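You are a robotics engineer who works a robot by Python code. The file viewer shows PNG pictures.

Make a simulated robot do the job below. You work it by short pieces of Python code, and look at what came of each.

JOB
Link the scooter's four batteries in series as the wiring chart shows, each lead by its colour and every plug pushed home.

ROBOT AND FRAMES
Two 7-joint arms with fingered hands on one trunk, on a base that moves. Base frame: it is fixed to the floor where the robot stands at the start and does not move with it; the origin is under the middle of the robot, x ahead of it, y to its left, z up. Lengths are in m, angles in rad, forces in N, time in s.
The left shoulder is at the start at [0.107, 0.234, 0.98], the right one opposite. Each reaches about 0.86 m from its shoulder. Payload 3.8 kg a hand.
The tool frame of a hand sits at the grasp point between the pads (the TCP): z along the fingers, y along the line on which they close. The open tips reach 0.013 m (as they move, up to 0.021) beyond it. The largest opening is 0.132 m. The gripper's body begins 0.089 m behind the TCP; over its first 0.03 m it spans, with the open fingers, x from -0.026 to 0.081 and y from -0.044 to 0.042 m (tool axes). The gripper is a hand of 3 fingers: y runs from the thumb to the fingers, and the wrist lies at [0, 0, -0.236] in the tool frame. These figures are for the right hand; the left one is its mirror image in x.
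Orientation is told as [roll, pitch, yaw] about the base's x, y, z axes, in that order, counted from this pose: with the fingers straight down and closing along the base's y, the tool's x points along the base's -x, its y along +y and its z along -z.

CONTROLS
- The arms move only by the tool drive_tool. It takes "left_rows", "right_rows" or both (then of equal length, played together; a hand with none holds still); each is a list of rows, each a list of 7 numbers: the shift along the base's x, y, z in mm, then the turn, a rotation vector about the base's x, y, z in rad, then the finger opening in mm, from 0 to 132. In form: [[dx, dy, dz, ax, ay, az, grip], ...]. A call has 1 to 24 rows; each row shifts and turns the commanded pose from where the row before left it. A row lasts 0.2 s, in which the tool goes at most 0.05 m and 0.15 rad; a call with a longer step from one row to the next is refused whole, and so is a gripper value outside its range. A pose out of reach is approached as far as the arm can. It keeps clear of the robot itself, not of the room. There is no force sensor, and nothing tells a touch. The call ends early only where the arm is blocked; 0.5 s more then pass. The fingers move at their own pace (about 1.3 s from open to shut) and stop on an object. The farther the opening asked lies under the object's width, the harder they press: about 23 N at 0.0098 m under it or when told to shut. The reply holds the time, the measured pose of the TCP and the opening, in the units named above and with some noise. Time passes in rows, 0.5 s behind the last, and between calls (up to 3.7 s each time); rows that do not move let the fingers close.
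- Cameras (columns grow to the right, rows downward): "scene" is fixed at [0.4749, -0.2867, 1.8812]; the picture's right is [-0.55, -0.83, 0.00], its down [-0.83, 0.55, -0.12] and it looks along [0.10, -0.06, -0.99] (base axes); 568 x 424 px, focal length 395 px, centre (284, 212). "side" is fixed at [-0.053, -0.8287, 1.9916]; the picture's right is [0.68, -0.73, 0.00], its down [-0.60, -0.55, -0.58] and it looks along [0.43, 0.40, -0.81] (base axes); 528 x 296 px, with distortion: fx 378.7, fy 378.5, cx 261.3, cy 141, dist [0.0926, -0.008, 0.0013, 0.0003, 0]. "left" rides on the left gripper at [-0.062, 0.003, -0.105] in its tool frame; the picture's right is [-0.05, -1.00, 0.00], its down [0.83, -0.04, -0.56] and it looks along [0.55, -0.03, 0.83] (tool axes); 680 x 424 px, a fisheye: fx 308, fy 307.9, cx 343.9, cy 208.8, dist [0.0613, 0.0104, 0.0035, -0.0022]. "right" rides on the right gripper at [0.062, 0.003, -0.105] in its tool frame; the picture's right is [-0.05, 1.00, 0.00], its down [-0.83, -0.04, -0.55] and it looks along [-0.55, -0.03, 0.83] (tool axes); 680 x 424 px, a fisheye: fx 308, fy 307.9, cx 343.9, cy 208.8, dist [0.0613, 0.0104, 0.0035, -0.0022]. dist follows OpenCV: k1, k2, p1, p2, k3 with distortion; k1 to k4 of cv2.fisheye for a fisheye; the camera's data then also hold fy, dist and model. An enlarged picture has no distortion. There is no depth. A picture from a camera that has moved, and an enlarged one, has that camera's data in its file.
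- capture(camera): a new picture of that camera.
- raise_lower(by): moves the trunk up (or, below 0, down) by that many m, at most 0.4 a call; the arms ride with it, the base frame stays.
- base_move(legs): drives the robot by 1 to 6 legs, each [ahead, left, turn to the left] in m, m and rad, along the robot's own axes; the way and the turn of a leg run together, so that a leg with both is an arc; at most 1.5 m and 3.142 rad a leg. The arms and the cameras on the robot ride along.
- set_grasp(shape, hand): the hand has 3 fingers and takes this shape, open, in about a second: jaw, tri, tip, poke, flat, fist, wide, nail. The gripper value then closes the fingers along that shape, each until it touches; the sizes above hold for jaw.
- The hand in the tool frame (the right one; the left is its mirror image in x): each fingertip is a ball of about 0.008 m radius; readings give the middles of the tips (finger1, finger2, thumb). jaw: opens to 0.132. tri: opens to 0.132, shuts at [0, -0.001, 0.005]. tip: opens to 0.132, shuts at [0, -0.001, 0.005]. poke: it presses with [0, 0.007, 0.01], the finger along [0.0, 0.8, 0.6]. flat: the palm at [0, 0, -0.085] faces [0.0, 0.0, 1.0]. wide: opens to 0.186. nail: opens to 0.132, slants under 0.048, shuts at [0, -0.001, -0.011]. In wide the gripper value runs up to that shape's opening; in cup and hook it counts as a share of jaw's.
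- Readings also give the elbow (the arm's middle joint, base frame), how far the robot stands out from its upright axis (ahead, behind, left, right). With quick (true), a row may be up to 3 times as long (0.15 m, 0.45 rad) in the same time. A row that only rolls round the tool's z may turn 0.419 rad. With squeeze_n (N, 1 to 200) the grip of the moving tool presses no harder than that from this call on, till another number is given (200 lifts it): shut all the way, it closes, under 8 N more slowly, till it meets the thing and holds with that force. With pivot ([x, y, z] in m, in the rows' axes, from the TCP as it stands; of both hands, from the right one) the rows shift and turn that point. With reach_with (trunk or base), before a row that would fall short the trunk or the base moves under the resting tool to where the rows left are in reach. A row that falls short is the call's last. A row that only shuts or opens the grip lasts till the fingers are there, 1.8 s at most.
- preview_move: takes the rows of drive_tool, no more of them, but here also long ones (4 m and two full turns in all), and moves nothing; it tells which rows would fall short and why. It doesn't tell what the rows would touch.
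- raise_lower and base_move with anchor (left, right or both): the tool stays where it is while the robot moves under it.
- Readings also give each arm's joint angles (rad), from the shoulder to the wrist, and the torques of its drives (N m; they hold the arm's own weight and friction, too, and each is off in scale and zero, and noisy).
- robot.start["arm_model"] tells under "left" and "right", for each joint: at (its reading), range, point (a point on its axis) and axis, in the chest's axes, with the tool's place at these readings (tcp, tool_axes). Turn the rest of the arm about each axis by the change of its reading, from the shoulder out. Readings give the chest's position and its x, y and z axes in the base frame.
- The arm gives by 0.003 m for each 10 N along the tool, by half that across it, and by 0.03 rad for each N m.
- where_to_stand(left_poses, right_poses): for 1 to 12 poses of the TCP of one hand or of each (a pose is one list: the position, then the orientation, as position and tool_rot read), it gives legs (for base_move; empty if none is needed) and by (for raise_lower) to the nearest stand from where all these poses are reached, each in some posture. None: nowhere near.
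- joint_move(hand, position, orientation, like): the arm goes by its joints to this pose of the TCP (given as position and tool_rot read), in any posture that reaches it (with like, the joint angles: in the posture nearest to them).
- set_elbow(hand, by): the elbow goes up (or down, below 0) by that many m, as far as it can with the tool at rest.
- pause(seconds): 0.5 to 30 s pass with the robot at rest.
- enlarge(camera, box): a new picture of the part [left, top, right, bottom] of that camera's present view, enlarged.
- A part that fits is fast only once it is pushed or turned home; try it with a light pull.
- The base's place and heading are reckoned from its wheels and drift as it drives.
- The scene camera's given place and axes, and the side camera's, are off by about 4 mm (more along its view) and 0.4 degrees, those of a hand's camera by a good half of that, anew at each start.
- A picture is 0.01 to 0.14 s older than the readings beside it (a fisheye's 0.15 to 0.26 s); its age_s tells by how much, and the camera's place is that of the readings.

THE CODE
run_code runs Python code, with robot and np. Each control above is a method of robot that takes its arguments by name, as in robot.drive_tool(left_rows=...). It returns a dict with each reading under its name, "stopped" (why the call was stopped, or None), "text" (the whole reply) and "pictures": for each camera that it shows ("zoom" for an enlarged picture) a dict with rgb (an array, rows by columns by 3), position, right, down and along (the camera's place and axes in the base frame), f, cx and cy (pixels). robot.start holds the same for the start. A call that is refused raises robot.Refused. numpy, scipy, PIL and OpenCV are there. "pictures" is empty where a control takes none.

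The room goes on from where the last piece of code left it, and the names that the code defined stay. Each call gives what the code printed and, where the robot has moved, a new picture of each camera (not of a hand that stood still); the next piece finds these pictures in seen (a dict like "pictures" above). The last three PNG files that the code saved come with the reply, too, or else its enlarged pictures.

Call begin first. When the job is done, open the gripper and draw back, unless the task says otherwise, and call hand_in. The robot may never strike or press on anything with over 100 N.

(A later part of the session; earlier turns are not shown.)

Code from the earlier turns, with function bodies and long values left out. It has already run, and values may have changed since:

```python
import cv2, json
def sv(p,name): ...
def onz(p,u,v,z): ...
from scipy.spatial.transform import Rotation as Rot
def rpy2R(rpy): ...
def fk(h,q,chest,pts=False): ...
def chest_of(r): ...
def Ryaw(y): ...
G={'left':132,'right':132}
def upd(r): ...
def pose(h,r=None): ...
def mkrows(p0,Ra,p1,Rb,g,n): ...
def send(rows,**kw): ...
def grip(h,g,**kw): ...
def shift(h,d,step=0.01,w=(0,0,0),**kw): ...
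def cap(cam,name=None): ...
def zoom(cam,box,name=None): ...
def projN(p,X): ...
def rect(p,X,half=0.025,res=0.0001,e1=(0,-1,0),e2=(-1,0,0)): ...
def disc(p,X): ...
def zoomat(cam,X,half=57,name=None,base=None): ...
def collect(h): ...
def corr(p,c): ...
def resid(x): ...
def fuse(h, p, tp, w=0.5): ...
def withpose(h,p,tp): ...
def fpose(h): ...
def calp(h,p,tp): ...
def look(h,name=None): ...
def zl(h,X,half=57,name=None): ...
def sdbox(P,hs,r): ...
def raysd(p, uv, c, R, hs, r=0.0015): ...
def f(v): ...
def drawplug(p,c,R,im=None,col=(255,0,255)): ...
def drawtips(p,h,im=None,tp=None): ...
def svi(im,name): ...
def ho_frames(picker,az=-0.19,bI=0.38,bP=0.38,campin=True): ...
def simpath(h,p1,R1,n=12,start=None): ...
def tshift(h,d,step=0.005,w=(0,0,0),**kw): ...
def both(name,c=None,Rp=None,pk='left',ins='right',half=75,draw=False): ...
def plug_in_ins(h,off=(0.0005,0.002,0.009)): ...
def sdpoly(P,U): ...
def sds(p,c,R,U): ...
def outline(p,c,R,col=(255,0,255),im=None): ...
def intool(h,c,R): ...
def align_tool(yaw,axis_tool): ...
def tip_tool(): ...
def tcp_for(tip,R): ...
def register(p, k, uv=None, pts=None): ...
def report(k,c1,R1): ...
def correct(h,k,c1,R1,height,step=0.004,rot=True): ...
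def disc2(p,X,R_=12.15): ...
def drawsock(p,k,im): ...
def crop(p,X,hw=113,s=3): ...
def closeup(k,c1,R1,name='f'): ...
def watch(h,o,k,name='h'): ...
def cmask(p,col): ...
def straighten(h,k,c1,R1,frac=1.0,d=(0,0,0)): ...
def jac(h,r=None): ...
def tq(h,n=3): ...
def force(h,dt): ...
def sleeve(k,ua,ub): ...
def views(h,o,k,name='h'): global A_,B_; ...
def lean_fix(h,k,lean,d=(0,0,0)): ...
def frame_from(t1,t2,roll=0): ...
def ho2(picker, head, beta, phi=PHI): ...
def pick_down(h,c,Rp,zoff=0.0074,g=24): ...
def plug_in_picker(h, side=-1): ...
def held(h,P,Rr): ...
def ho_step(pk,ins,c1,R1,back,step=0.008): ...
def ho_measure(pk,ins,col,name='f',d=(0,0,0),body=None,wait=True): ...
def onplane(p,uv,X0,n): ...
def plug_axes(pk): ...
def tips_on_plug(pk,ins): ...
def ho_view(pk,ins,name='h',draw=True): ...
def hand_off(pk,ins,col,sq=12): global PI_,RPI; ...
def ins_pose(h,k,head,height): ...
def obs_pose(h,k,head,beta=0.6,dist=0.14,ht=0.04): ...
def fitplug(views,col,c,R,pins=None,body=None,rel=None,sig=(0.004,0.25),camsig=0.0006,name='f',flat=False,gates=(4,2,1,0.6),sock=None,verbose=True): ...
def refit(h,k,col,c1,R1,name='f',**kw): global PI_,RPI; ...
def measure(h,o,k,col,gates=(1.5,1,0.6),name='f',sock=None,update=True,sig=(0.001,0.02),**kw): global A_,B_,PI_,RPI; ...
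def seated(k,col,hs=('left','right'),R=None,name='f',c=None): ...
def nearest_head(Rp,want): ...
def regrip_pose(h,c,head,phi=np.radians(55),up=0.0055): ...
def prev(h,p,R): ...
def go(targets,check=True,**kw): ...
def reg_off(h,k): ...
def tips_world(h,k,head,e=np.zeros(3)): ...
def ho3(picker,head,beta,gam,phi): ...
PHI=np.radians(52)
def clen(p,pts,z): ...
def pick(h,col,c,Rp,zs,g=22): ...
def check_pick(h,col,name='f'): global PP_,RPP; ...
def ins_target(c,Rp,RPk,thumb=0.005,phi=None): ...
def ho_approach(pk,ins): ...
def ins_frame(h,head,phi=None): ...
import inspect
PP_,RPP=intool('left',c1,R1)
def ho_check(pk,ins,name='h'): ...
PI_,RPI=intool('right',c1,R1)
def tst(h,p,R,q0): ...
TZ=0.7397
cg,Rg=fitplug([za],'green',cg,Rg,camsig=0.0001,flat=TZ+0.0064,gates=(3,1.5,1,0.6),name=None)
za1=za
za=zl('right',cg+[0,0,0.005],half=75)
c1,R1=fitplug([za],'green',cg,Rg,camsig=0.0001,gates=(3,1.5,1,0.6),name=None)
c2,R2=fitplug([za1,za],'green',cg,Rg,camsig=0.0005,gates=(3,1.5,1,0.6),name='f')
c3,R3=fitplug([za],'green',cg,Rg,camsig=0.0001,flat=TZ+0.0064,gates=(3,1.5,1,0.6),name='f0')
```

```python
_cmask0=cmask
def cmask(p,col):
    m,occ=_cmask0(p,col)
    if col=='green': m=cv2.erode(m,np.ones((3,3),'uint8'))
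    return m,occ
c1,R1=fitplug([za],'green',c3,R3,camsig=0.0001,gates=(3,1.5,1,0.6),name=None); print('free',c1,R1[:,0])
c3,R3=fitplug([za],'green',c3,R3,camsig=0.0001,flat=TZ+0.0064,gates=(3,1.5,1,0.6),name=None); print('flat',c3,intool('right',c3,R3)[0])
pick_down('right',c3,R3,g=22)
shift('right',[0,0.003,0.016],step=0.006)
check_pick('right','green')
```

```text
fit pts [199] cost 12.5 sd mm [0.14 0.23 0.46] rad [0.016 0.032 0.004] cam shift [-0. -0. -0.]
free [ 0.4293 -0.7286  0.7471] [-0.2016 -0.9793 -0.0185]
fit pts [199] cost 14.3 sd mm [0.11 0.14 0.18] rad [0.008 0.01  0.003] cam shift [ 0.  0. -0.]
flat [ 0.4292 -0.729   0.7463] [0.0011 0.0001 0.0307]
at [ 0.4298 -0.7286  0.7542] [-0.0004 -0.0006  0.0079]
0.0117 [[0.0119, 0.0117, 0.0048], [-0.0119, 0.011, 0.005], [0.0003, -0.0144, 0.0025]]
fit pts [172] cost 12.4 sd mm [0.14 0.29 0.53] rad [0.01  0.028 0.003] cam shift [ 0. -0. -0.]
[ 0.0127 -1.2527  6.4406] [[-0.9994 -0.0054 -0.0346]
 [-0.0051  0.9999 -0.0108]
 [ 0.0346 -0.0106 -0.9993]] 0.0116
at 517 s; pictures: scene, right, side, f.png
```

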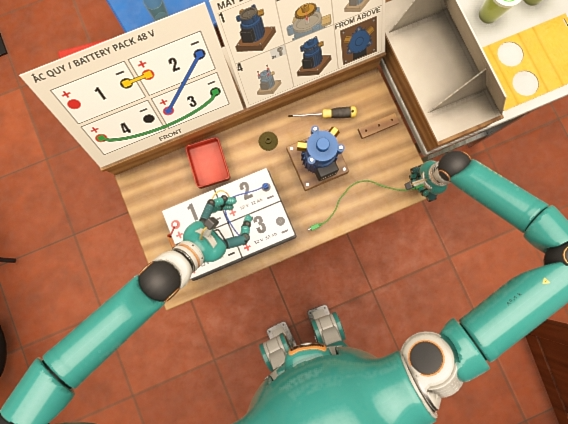

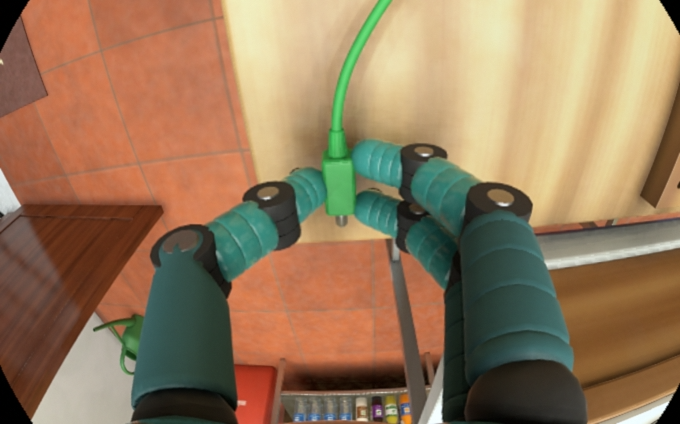

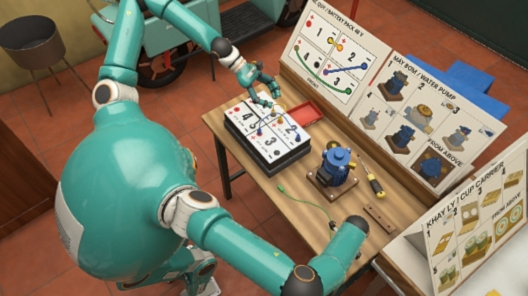

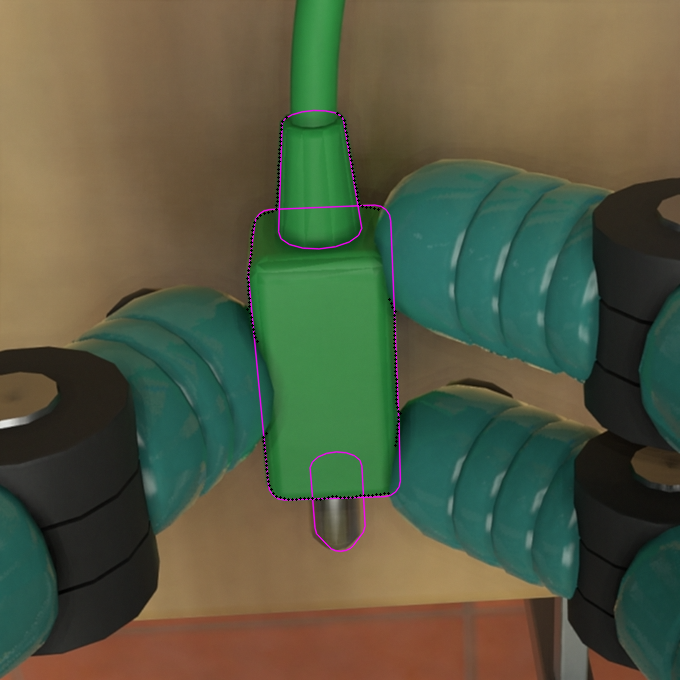

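```python
RP,RI,a=ho3('right',0.8,0.6,0.3,PHI); R0=Ryaw(-1.775); wv=Rot.from_matrix(RP@R0.T).as_rotvec()
H=np.array([0.53,-0.45,1.10])
for P,fr in (((0.435,-0.70,0.83),0.0),((0.45,-0.65,0.93),0.25),((0.48,-0.57,1.02),0.6),((0.515,-0.49,1.075),0.9)):
    go({'right':(np.array(P),Rot.from_rotvec(wv*fr).as_matrix()@R0)},step=0.015)
go({'right':(H-RP@PP_,RP)},step=0.008,quiet=False); upd(robot.pause(seconds=1.5))
l=look('left'); sv(l,'l.png')
c=zoomat('scene',[0.54,-0.43,0.95],half=70); sv(c,'c.png')
s=zoomat('side',[0.54,-0.43,0.9],half=70); sv(s,'s.png')
```

```text
right at [ 0.4294 -0.7214  0.8305] err mm [ -5.6 -21.4   0.5] rad [-0.001 -0.001 -0.009] q [1.41, 1.8, -1.24, 1.77, 1.75, -1.24, -0.54] open 0.0116
right at [ 0.4499 -0.645   0.9267] err mm [-0.1  5.  -3.3] rad [ 0.002 -0.     0.003] q [1.52, 1.87, -1.1, 1.82, 2.04, -1.34, -0.35] open 0.0116
right at [ 0.4816 -0.5623  1.019 ] err mm [ 1.6  7.7 -1. ] rad [0.007 0.001 0.004] q [1.58, 1.92, -0.99, 1.87, 2.34, -1.21, -0.05] open 0.0111
right at [ 0.517  -0.4826  1.0761] err mm [2.  7.4 1.1] rad [-0.002  0.002 -0.001] q [1.6, 1.94, -0.93, 2.02, 2.41, -0.88, 0.3] open 0.0105
right at [ 0.53   -0.4535  1.1036] err mm [3.  1.3 0.3] rad [-0.001 -0.006 -0.005] q [1.61, 1.93, -0.89, 2.09, 2.37, -0.76, 0.49] open 0.0104
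at 529 s; pictures: scene, right, side, l.png, c.png, s.png
```

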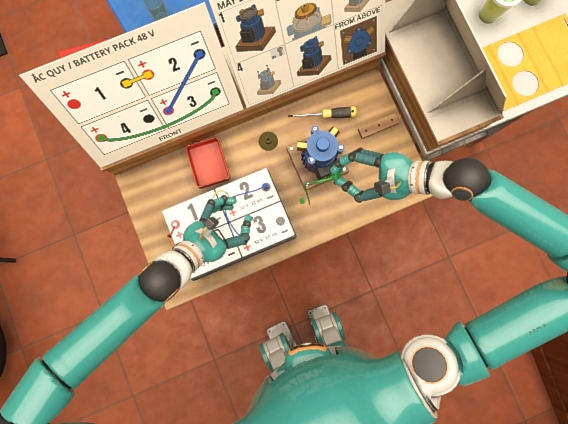

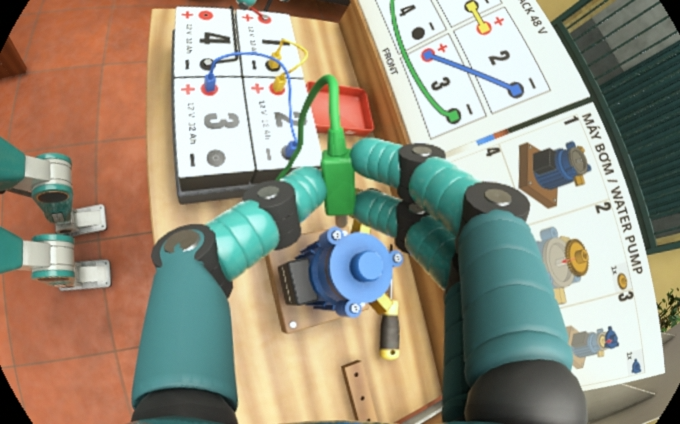

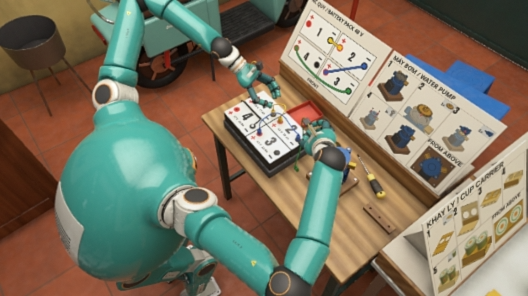

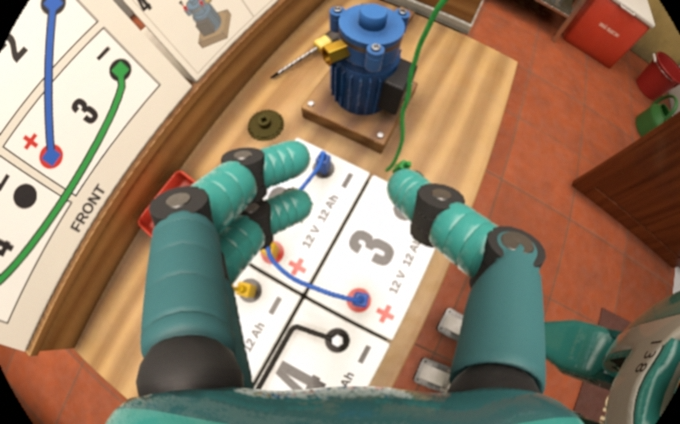

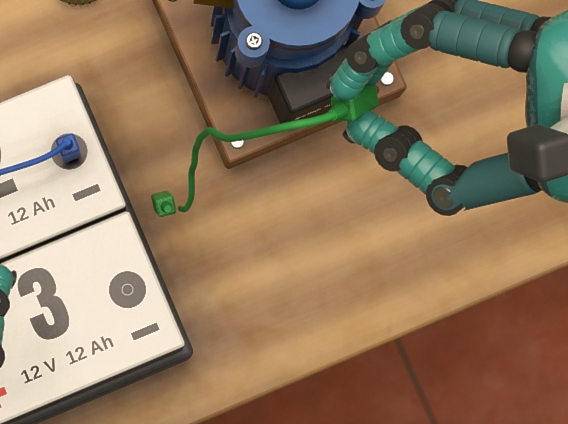

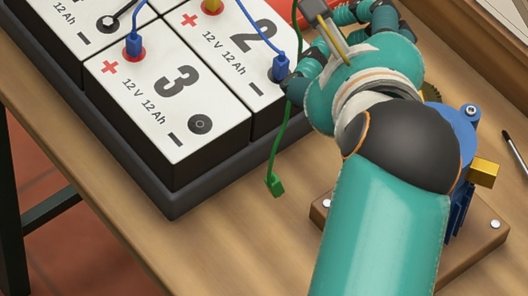

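```python
r=upd(robot.pause(seconds=0.5)); print(r['text'])
for h in ('left','right'):
    p,R=fk(h,np.array(r[h+'_joint angles']),chest_of(r)); p0,Ra=pose(h); p1,Rb=fpose(h)
    print(h,p,p0,p1,Rot.from_matrix(R@Ra.T).as_rotvec(),Rot.from_matrix(Rb@Ra.T).as_rotvec())
print(RP, fpose('right')[1])
```

```text
clock: 533.5
left_position: [0.6107, -0.2572, 1.031]
left_tool_rot: [-0.002, -0.908, -1.301]
left_opening: 0.0331
left_shape: jaw
left_fingertips: [[-0.0121, 0.0241, 0.006], [0.0119, 0.0245, 0.0049], [-0.0004, -0.0248, 0.0051]]
left_joint angles: [2.604, 1.23, -2.061, 2.103, -1.253, 0.26, -1.433]
left_joint torques: [14.03, 1.39, 7.33, -3.27, 0.1, -0.89, -0.22]
left_elbow: [0.4711, 0.1853, 1.2812]
right_position: [0.5496, -0.4714, 1.1057]
right_tool_rot: [0.685, 0.753, -1.471]
right_opening: 0.0103
right_shape: jaw
right_fingertips: [[0.0116, 0.0111, 0.0055], [-0.0119, 0.011, 0.005], [0.0, -0.0136, 0.0037]]
right_joint angles: [1.616, 1.927, -0.885, 2.082, 2.37, -0.768, 0.492]
right_joint torques: [8.54, 6.89, 7.06, -1.99, 0.15, 0.68, 0.09]
right_elbow: [0.137, -0.7172, 1.1986]
trunk travel left (down, up): [-0.394, 0.088]
robot x, y, heading: [0.1106, -0.1579, -0.189]
stands out: [0.558, 0.28, 0.488, 0.615]
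chest position: [0.1434, -0.1694, 1.0949]
chest axes: [[0.8927, -0.1718, -0.4166], [0.189, 0.982, 0.0], [0.4091, -0.0787, 0.9091]]
left [ 0.6089 -0.2577  1.0318] [ 0.6107 -0.2572  1.031 ] [ 0.6358 -0.2565  1.0389] [-0.3703  1.3487  1.0928] [-0.1845  0.675   0.5473]
right [ 0.5493 -0.4719  1.1078] [ 0.5496 -0.4714  1.1057] [ 0.5299 -0.4535  1.1035] [-1.0272 -1.0479  0.9976] [-0.5121 -0.5234  0.4994]
[[ 0.5878  0.5691  0.575 ]
 [ 0.1811 -0.7853  0.5921]
 [ 0.7885 -0.2439 -0.5646]] [[ 0.5852  0.5686  0.5781]
 [ 0.1829 -0.7872  0.589 ]
 [ 0.79   -0.239  -0.5647]]
at 534 s; pictures: scene, side
```

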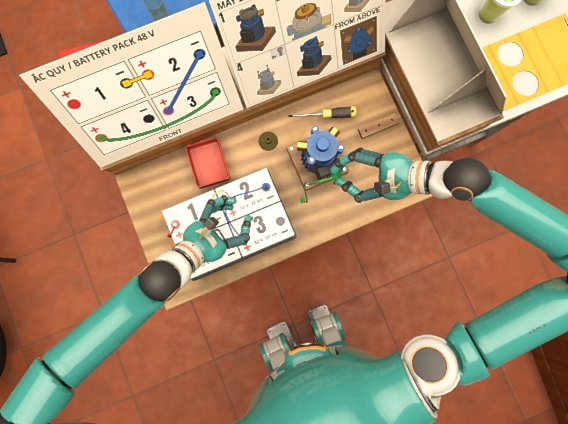

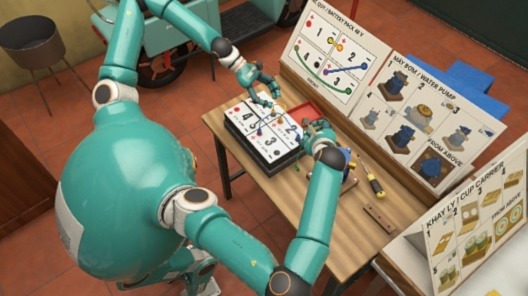

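```python
R0=np.diag([-1.,1,-1])
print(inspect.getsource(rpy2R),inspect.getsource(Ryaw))
import types
used=set()
def names(co):
    s_=set(co.co_names)
    for k_ in co.co_consts:
        if isinstance(k_,types.CodeType): s_|=names(k_)
    return s_
for k_,v_ in list(globals().items()):
    if isinstance(v_,types.FunctionType) and v_.__globals__ is globals():
        for nm in names(v_.__code__):
            if nm in globals() and not callable(globals()[nm]) and not isinstance(globals()[nm],types.ModuleType): used.add((nm,k_))
dd={}
for nm,k_ in used: dd.setdefault(nm,[]).append(k_)
print({k_:v_[:4] for k_,v_ in dd.items()})
r=upd(robot.pause(seconds=0.5))
for h in ('left','right'):
    p,R=fk(h,np.array(r[h+'_joint angles']),chest_of(r)); p0,Ra=pose(h); p1,Rb=fpose(h)
    print(h,p,p0,p1,Rot.from_matrix(R@Ra.T).as_rotvec(),Rot.from_matrix(Rb@Ra.T).as_rotvec())
print(fpose('right')[1], Rot.from_matrix(RP@fpose('right')[1].T).as_rotvec())
```

```text
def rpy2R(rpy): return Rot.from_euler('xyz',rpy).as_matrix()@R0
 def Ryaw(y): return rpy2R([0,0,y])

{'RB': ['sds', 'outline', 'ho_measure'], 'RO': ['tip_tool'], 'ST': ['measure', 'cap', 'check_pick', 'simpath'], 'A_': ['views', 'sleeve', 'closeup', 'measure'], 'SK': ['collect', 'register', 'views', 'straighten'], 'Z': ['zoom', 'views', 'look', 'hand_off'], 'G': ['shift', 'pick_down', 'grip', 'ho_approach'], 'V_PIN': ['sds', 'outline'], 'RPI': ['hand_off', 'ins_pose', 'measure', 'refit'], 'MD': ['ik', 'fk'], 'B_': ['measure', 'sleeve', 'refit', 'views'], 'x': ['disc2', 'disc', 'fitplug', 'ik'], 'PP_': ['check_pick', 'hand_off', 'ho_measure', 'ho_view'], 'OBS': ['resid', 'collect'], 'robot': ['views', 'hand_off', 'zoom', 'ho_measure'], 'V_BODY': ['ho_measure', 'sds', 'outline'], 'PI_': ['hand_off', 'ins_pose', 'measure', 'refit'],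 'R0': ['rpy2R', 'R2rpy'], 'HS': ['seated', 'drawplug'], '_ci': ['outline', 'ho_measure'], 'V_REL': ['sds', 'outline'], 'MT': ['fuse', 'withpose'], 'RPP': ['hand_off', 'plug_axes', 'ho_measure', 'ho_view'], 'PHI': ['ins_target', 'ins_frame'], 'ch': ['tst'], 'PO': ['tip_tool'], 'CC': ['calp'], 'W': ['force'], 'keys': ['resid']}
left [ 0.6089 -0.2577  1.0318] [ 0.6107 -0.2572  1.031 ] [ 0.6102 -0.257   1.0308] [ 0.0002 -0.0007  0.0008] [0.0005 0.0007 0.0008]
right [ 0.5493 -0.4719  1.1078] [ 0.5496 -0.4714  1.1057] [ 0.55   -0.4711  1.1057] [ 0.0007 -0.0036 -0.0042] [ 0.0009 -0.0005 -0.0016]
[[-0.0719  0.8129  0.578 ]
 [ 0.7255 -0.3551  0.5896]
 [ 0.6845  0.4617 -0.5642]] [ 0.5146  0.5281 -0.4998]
at 537 s; pictures: scene, side
```

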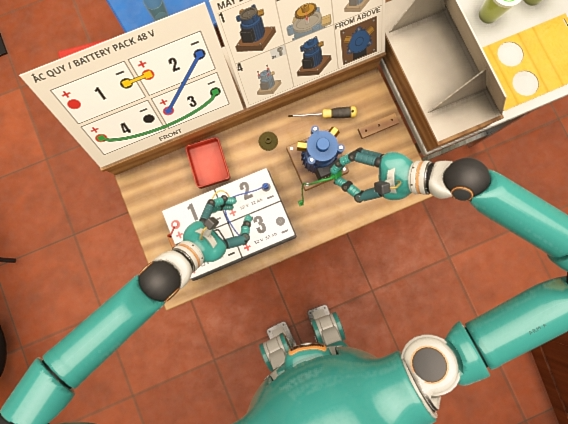

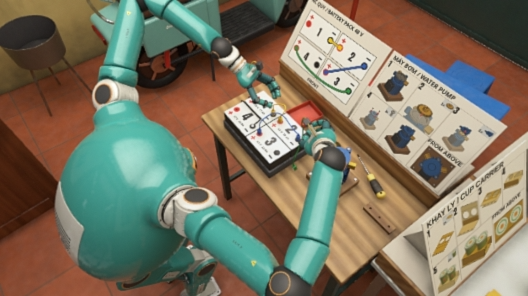

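```python
RP,RI,a=ho3('right',0.8,0.6,0.3,PHI); H=np.array([0.52,-0.445,1.10])
go({'right':(H-RP@PP_,RP)},step=0.008,astep=0.06,quiet=False); upd(robot.pause(seconds=1.5))
check_pick('right','green')
c=zoomat('scene',[0.54,-0.43,0.95],half=70); sv(c,'c.png')
s=zoomat('side',[0.54,-0.43,0.9],half=70); sv(s,'s.png')
c,Rp=held('right',PP_,RPP); pI,RI=ins_target(c,Rp,fpose('right')[1]); print(pI,RI,prev('left',pI-0.08*RI[:,2],RI))
```

```text
right at [ 0.5168 -0.4507  1.1032] err mm [-0.2 -0.9 -0.1] rad [ 0.004  0.002 -0.003] q [1.56, 2.03, -0.83, 2.22, 2.42, -0.7, 1.41] open 0.0113
fit pts [169] cost 8.2 sd mm [0.15 0.26 0.42] rad [0.016 0.028 0.004] cam shift [ 0. -0. -0.]
[-0.3101 -0.7319  6.834 ] [[-0.9999 -0.008  -0.0088]
 [-0.0081  0.9999  0.0118]
 [ 0.0087  0.0119 -0.9999]] 0.0113
[ 0.5229 -0.4416  1.1071] [[-0.8139  0.5747  0.0857]
 [ 0.3506  0.6033 -0.7163]
 [-0.4634 -0.5529 -0.6925]] every row is in reach
at 543 s; pictures: scene, right, side, f.png, c.png, s.png
```

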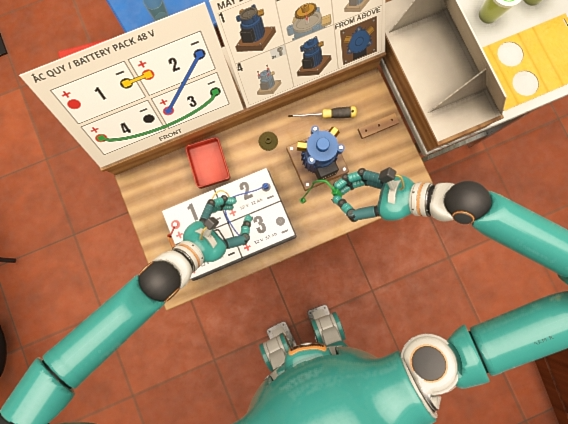

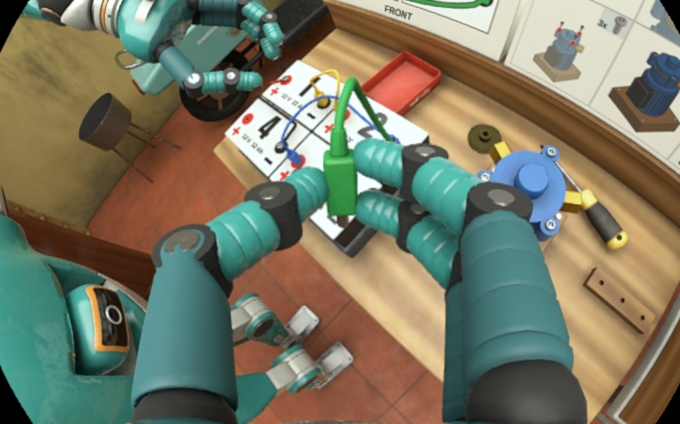

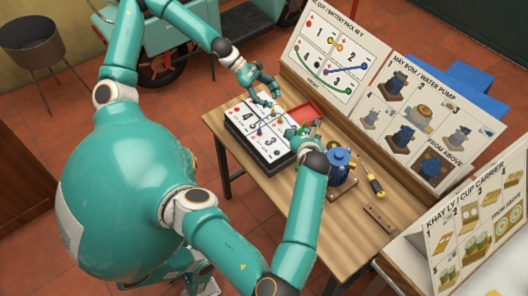

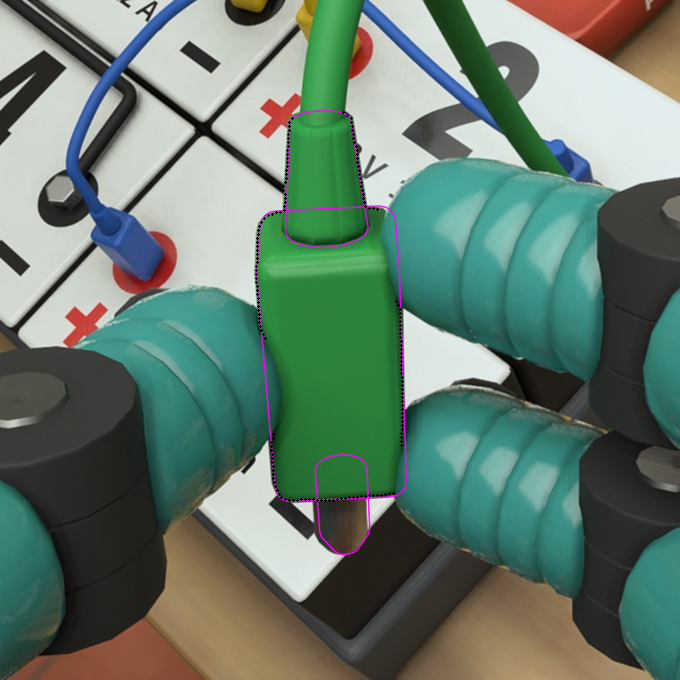

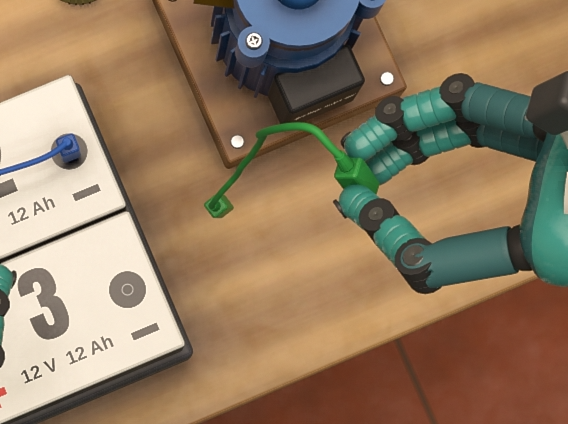

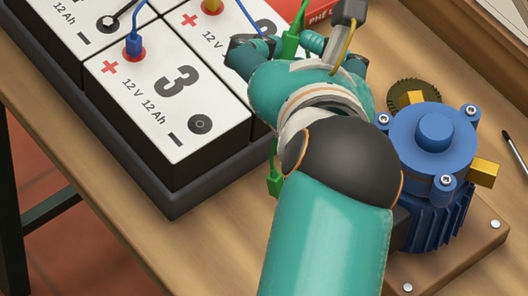

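```python
G['left']=30
go({'left':(pI-0.11*RI[:,2]+[0,0.03,0],RI)},quiet=False)
go({'left':(pI-0.06*RI[:,2],RI)},step=0.012,quiet=False); upd(robot.pause(seconds=0.5))
c,Rp=held('right',PP_,RPP); za=zl('right',c,half=75); zb=zl('left',c,half=57)
c1,R1=fitplug([za,zb],'green',c,Rp,camsig=[0.0001,0.002],gates=(3,2,1,0.6),sig=(0.001,0.05)); print(intool('right',c1,R1))
```

```text
left at [ 0.5109 -0.3359  1.1818] err mm [-2.5 -3.2 -1.4] rad [0.004 0.003 0.003] q [2.69, 1.06, -1.56, 1.89, -0.96, 0.8, -0.54] open 0.0298
left at [ 0.5189 -0.3979  1.1497] err mm [1.2 0.7 1.1] rad [0.003 0.001 0.   ] q [2.65, 0.87, -1.59, 1.78, -1.05, 0.71, -0.48] open 0.0298
fit pts [172, 95] cost 14.1 sd mm [0.13 0.2  0.32] rad [0.011 0.006 0.004] cam shift [-0.  -0.   0.   0.6  0.7  0.4]
(array([-0.0006, -0.0009,  0.0073]), array([[-0.9989, -0.0112,  0.0448],
       [-0.01  ,  0.9996,  0.0273],
       [-0.0451,  0.0269, -0.9986]]))
at 547 s; pictures: scene, left, side, f.png
```

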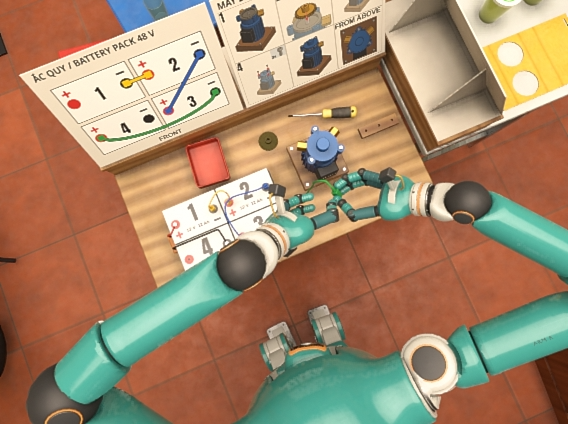

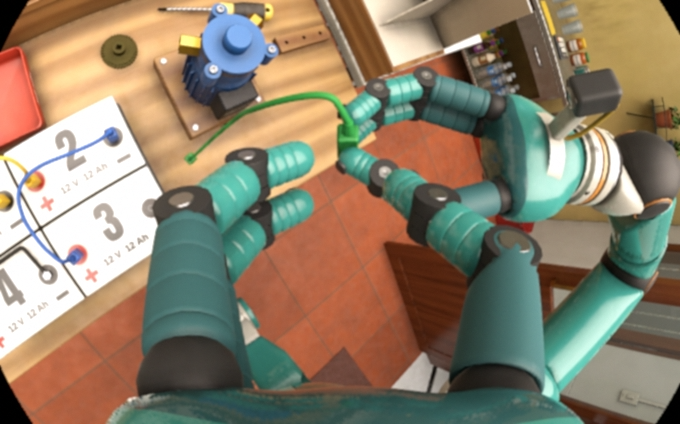

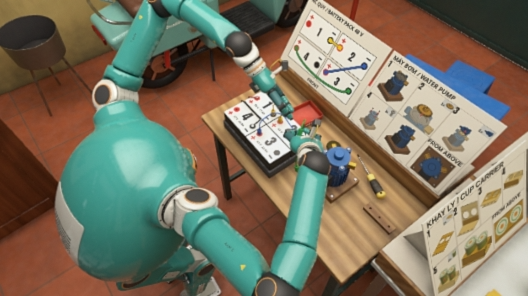

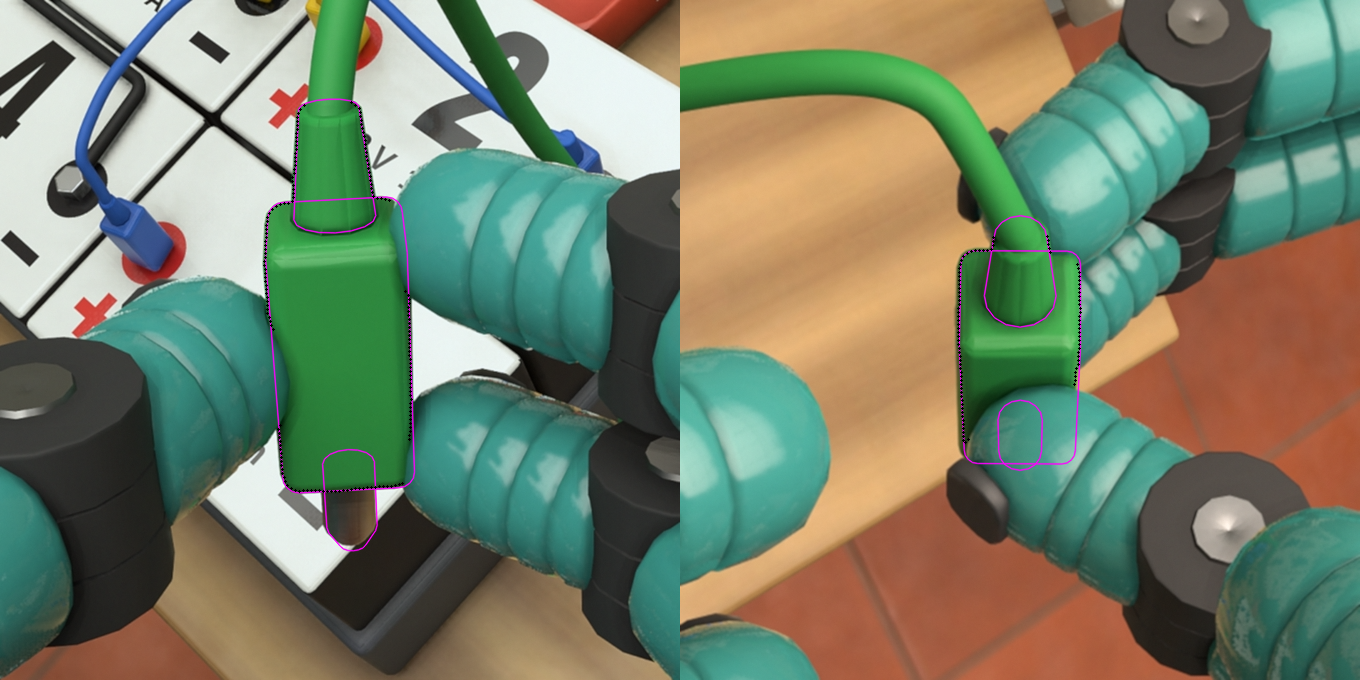

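```python
PP_,RPP=intool('right',c1,R1)
ho_approach('right','left')
ho_check('right','left')
```

```text
tips a,u,w [[-16.0, -6.2, 19.3], [3.9, 7.7, 19.9], [-6.6, 1.7, -20.7]]
at 551 s; pictures: scene, left, side, h.png
```

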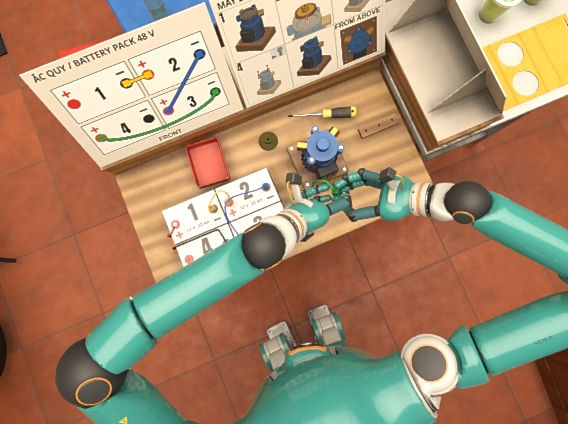

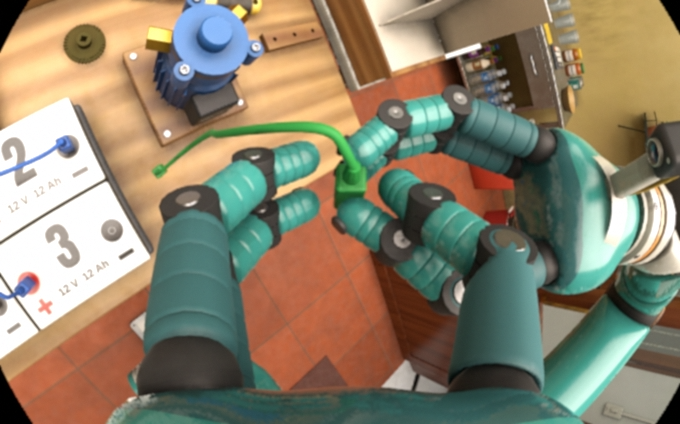

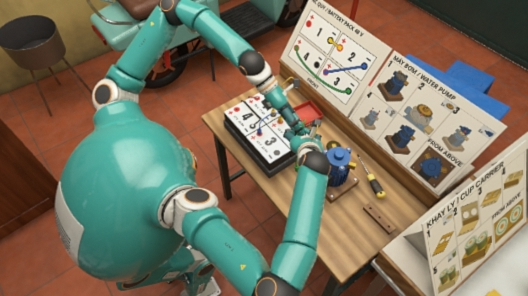

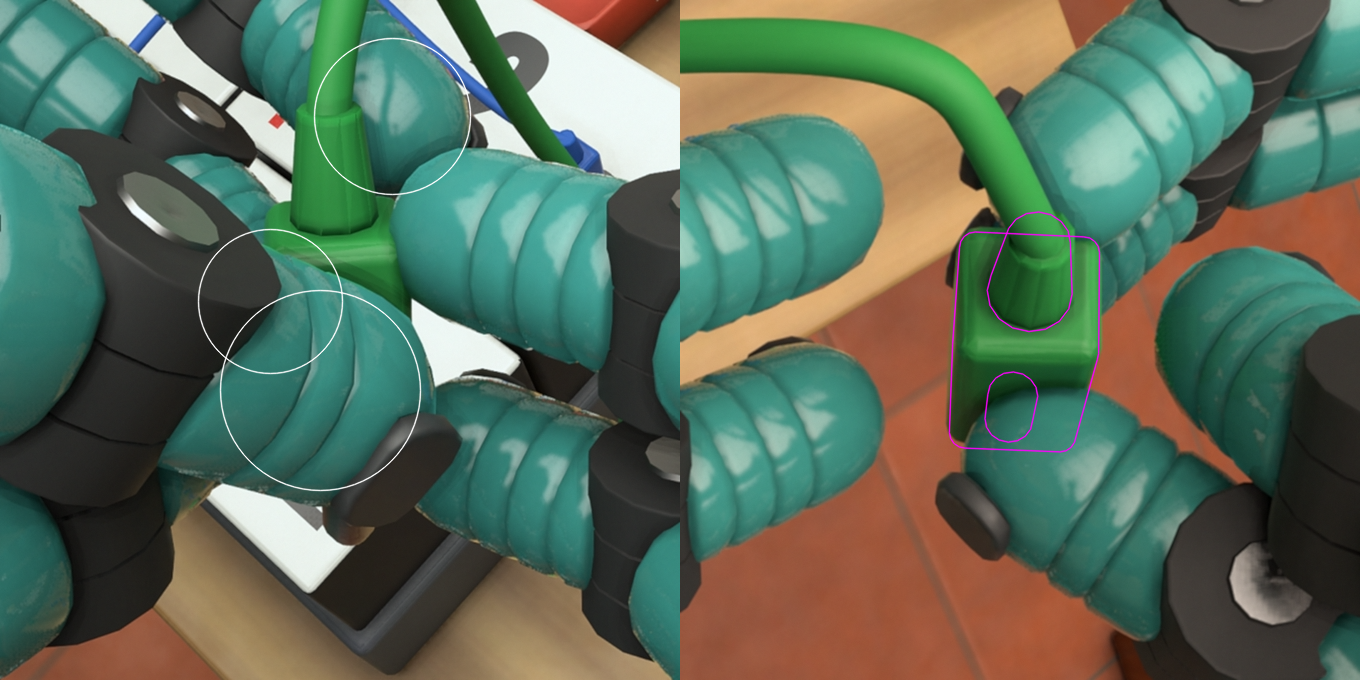

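```python
c,a,u,w=plug_axes('right')
shift('left',-0.0011*u+0.0015*a+0.0002*w,step=0.002); upd(robot.pause(seconds=0.5))
tips_on_plug('right','left'); tips_on_plug('right','left'); ho_check('right','left','h0')
r=grip('left',0,squeeze_n=6); r=upd(robot.pause(seconds=0.5)); print(r['left_opening'],r['left_fingertips'],r['right_opening'],r['right_fingertips'])
tips_on_plug('right','left'); ho_check('right','left')
```

```text
tips a,u,w [[-14.8, -6.8, 20.4], [5.2, 7.2, 21.0], [-5.3, 1.2, -19.6]]
tips a,u,w [[-14.8, -6.8, 20.4], [5.2, 7.2, 21.0], [-5.3, 1.2, -19.6]]
0.0079 [[-0.0126, 0.0119, 0.0038], [0.012, 0.0127, 0.0065], [0.0001, -0.0143, 0.0052]] 0.0116 [[0.0114, 0.0121, 0.0056], [-0.0118, 0.0125, 0.0046], [-0.0001, -0.0134, 0.0026]]
tips a,u,w [[-15.5, -6.4, 12.5], [5.6, 6.6, 13.2], [-4.7, 0.2, -13.7]]
at 554 s; pictures: scene, left, side, h0.png, h.png
```

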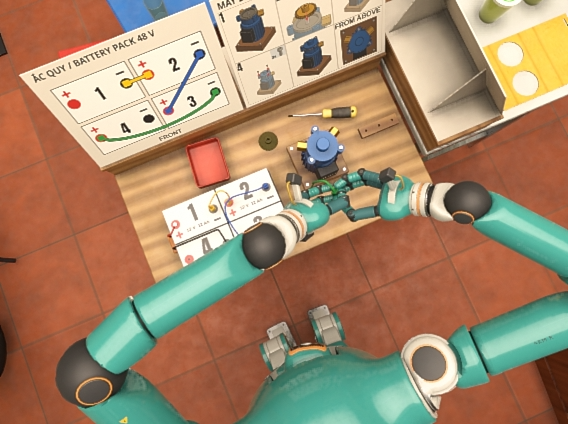

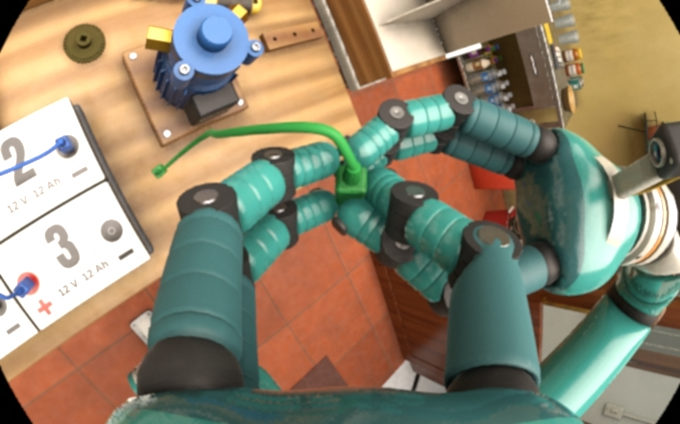

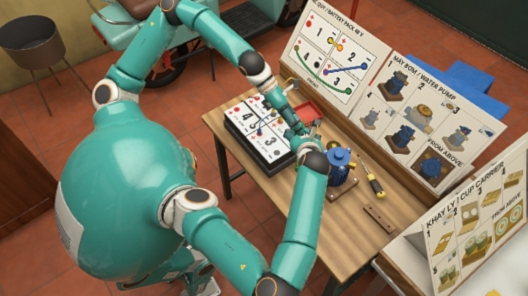

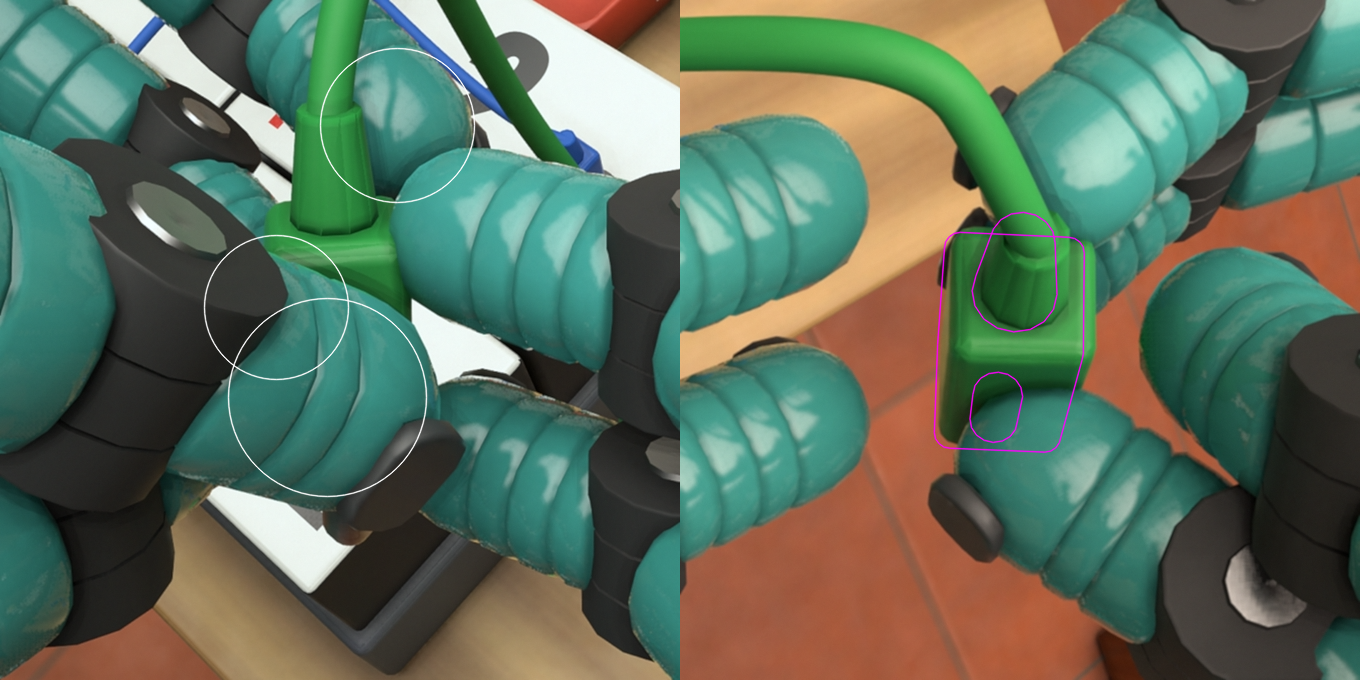

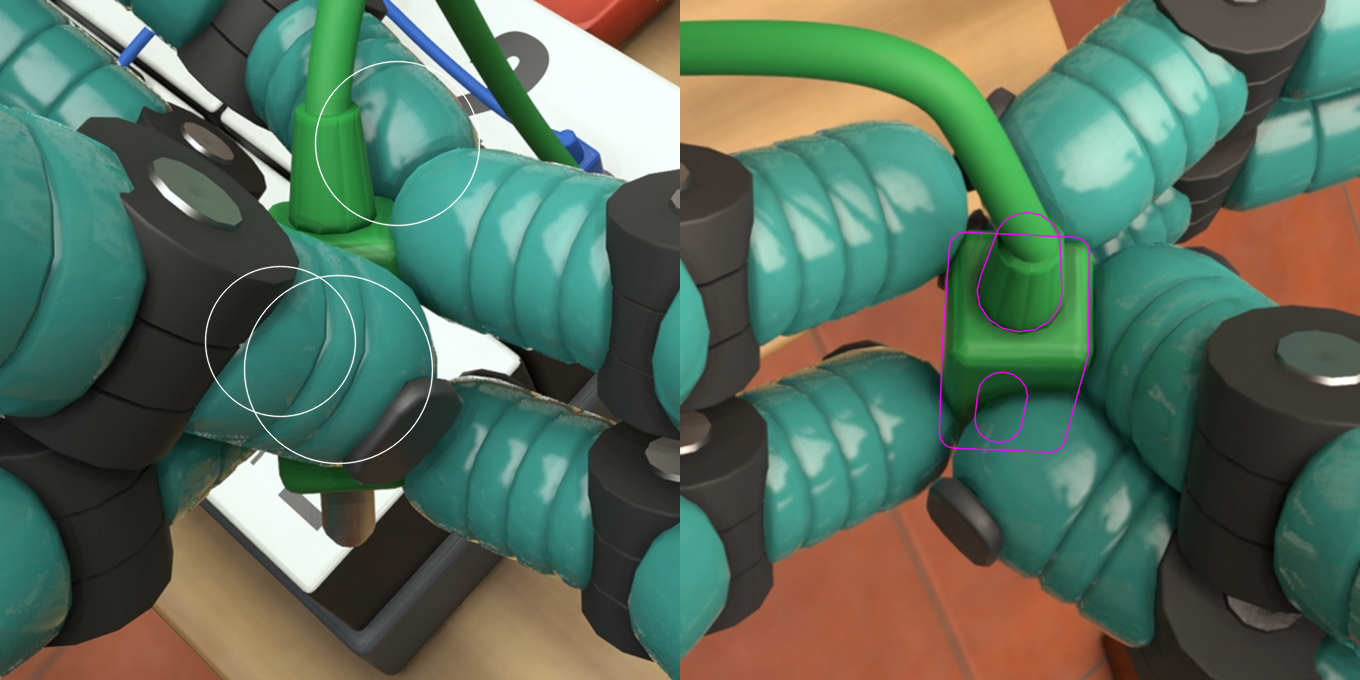

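```python
hand_off('right','left','green',sq=11)
```

```text
0.008 [[-0.0126, 0.0119, 0.0038], [0.012, 0.0124, 0.0045], [0.0001, -0.013, 0.0046]]
0.0073 [[-0.0126, 0.0119, 0.0038], [0.012, 0.0124, 0.0045], [0.0001, -0.013, 0.0046]]
0.0073 [[-0.0126, 0.0119, 0.0038], [0.012, 0.0124, 0.0045], [0.0001, -0.013, 0.0046]]
fit pts [113, 125] cost 21.7 sd mm [0.27 0.29 0.43] rad [0.013 0.006 0.004] cam shift [ 1.3 -0.1 -0.6 -0.   0.   0. ]
before [ 3.5383 -0.5147  8.0818] [0.7881 0.0033 0.6156]
after [ 3.6421 -0.0048  8.0965] [ 0.8093 -0.0292  0.5866]
at 559 s; pictures: scene, right, side, f.png
```

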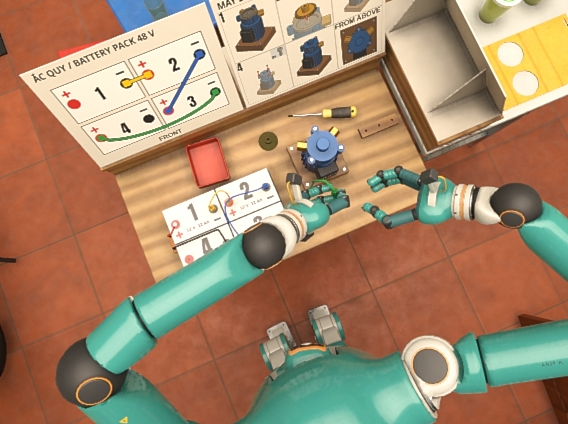

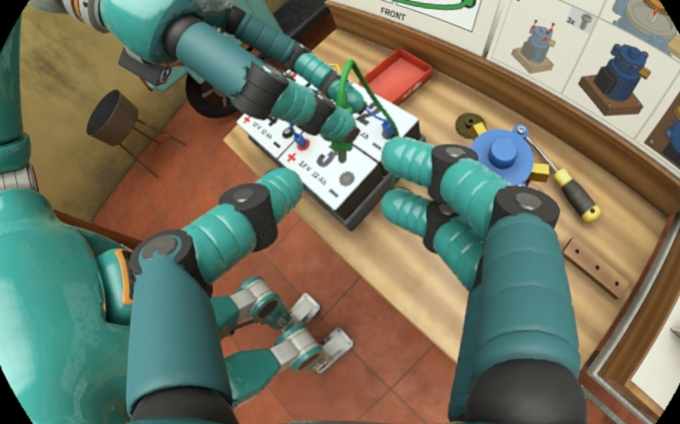

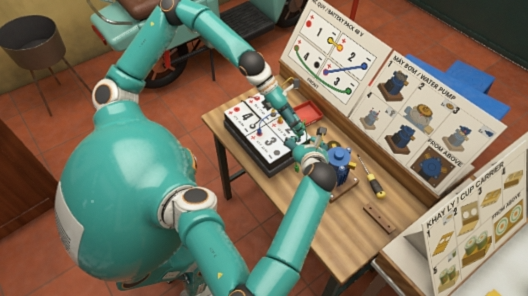

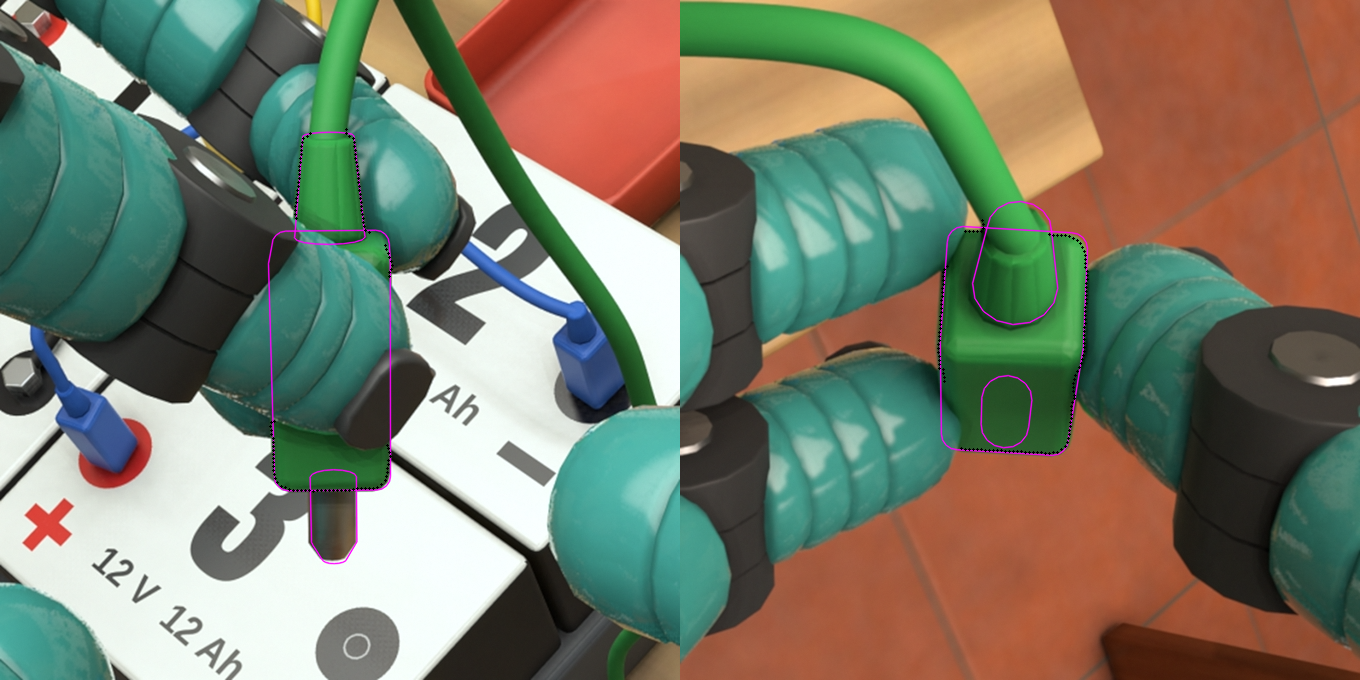

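```python
HD=-1.15
G['right']=40
go({'right':([0.46,-0.62,1.12],None)})
go({'right':([0.45,-0.76,0.98],Ryaw(-1.75))},quiet=False)
pt,Ri=ins_pose('left','3-',HD,0.0); offA=-Ri@PI_
go({'left':(np.array([0.46,-0.48,1.10])+offA,Ri)},step=0.008,astep=0.06,quiet=False)
go({'left':(np.array([0.425,-0.56,1.085])+offA,Ri)},step=0.008,quiet=False); upd(robot.pause(seconds=1.5))
c=zoomat('scene',[0.5,-0.53,0.9],half=70); sv(c,'c.png')
s=zoomat('side',[0.5,-0.53,0.85],half=70); sv(s,'s.png')
```

```text
right at [ 0.45   -0.7597  0.9802] err mm [0.  0.3 0.2] rad [-0.003  0.     0.003] q [1.74, 1.87, -1.22, 1.58, 1.84, -1.64, 0.14] open 0.0406
left at [ 0.4593 -0.4759  1.1081] err mm [1.3 0.2 0.4] rad [0.001 0.001 0.008] q [2.66, 0.56, -1.53, 1.92, -1.93, 0.83, -0.21] open 0.0072
left at [ 0.4217 -0.5567  1.0921] err mm [-1.3 -0.6 -0.6] rad [ 0.002  0.002 -0.001] q [2.69, 0.29, -1.52, 1.66, -1.92, 0.84, -0.21] open 0.0072
at 572 s; pictures: scene, right, left, side, c.png, s.png
```

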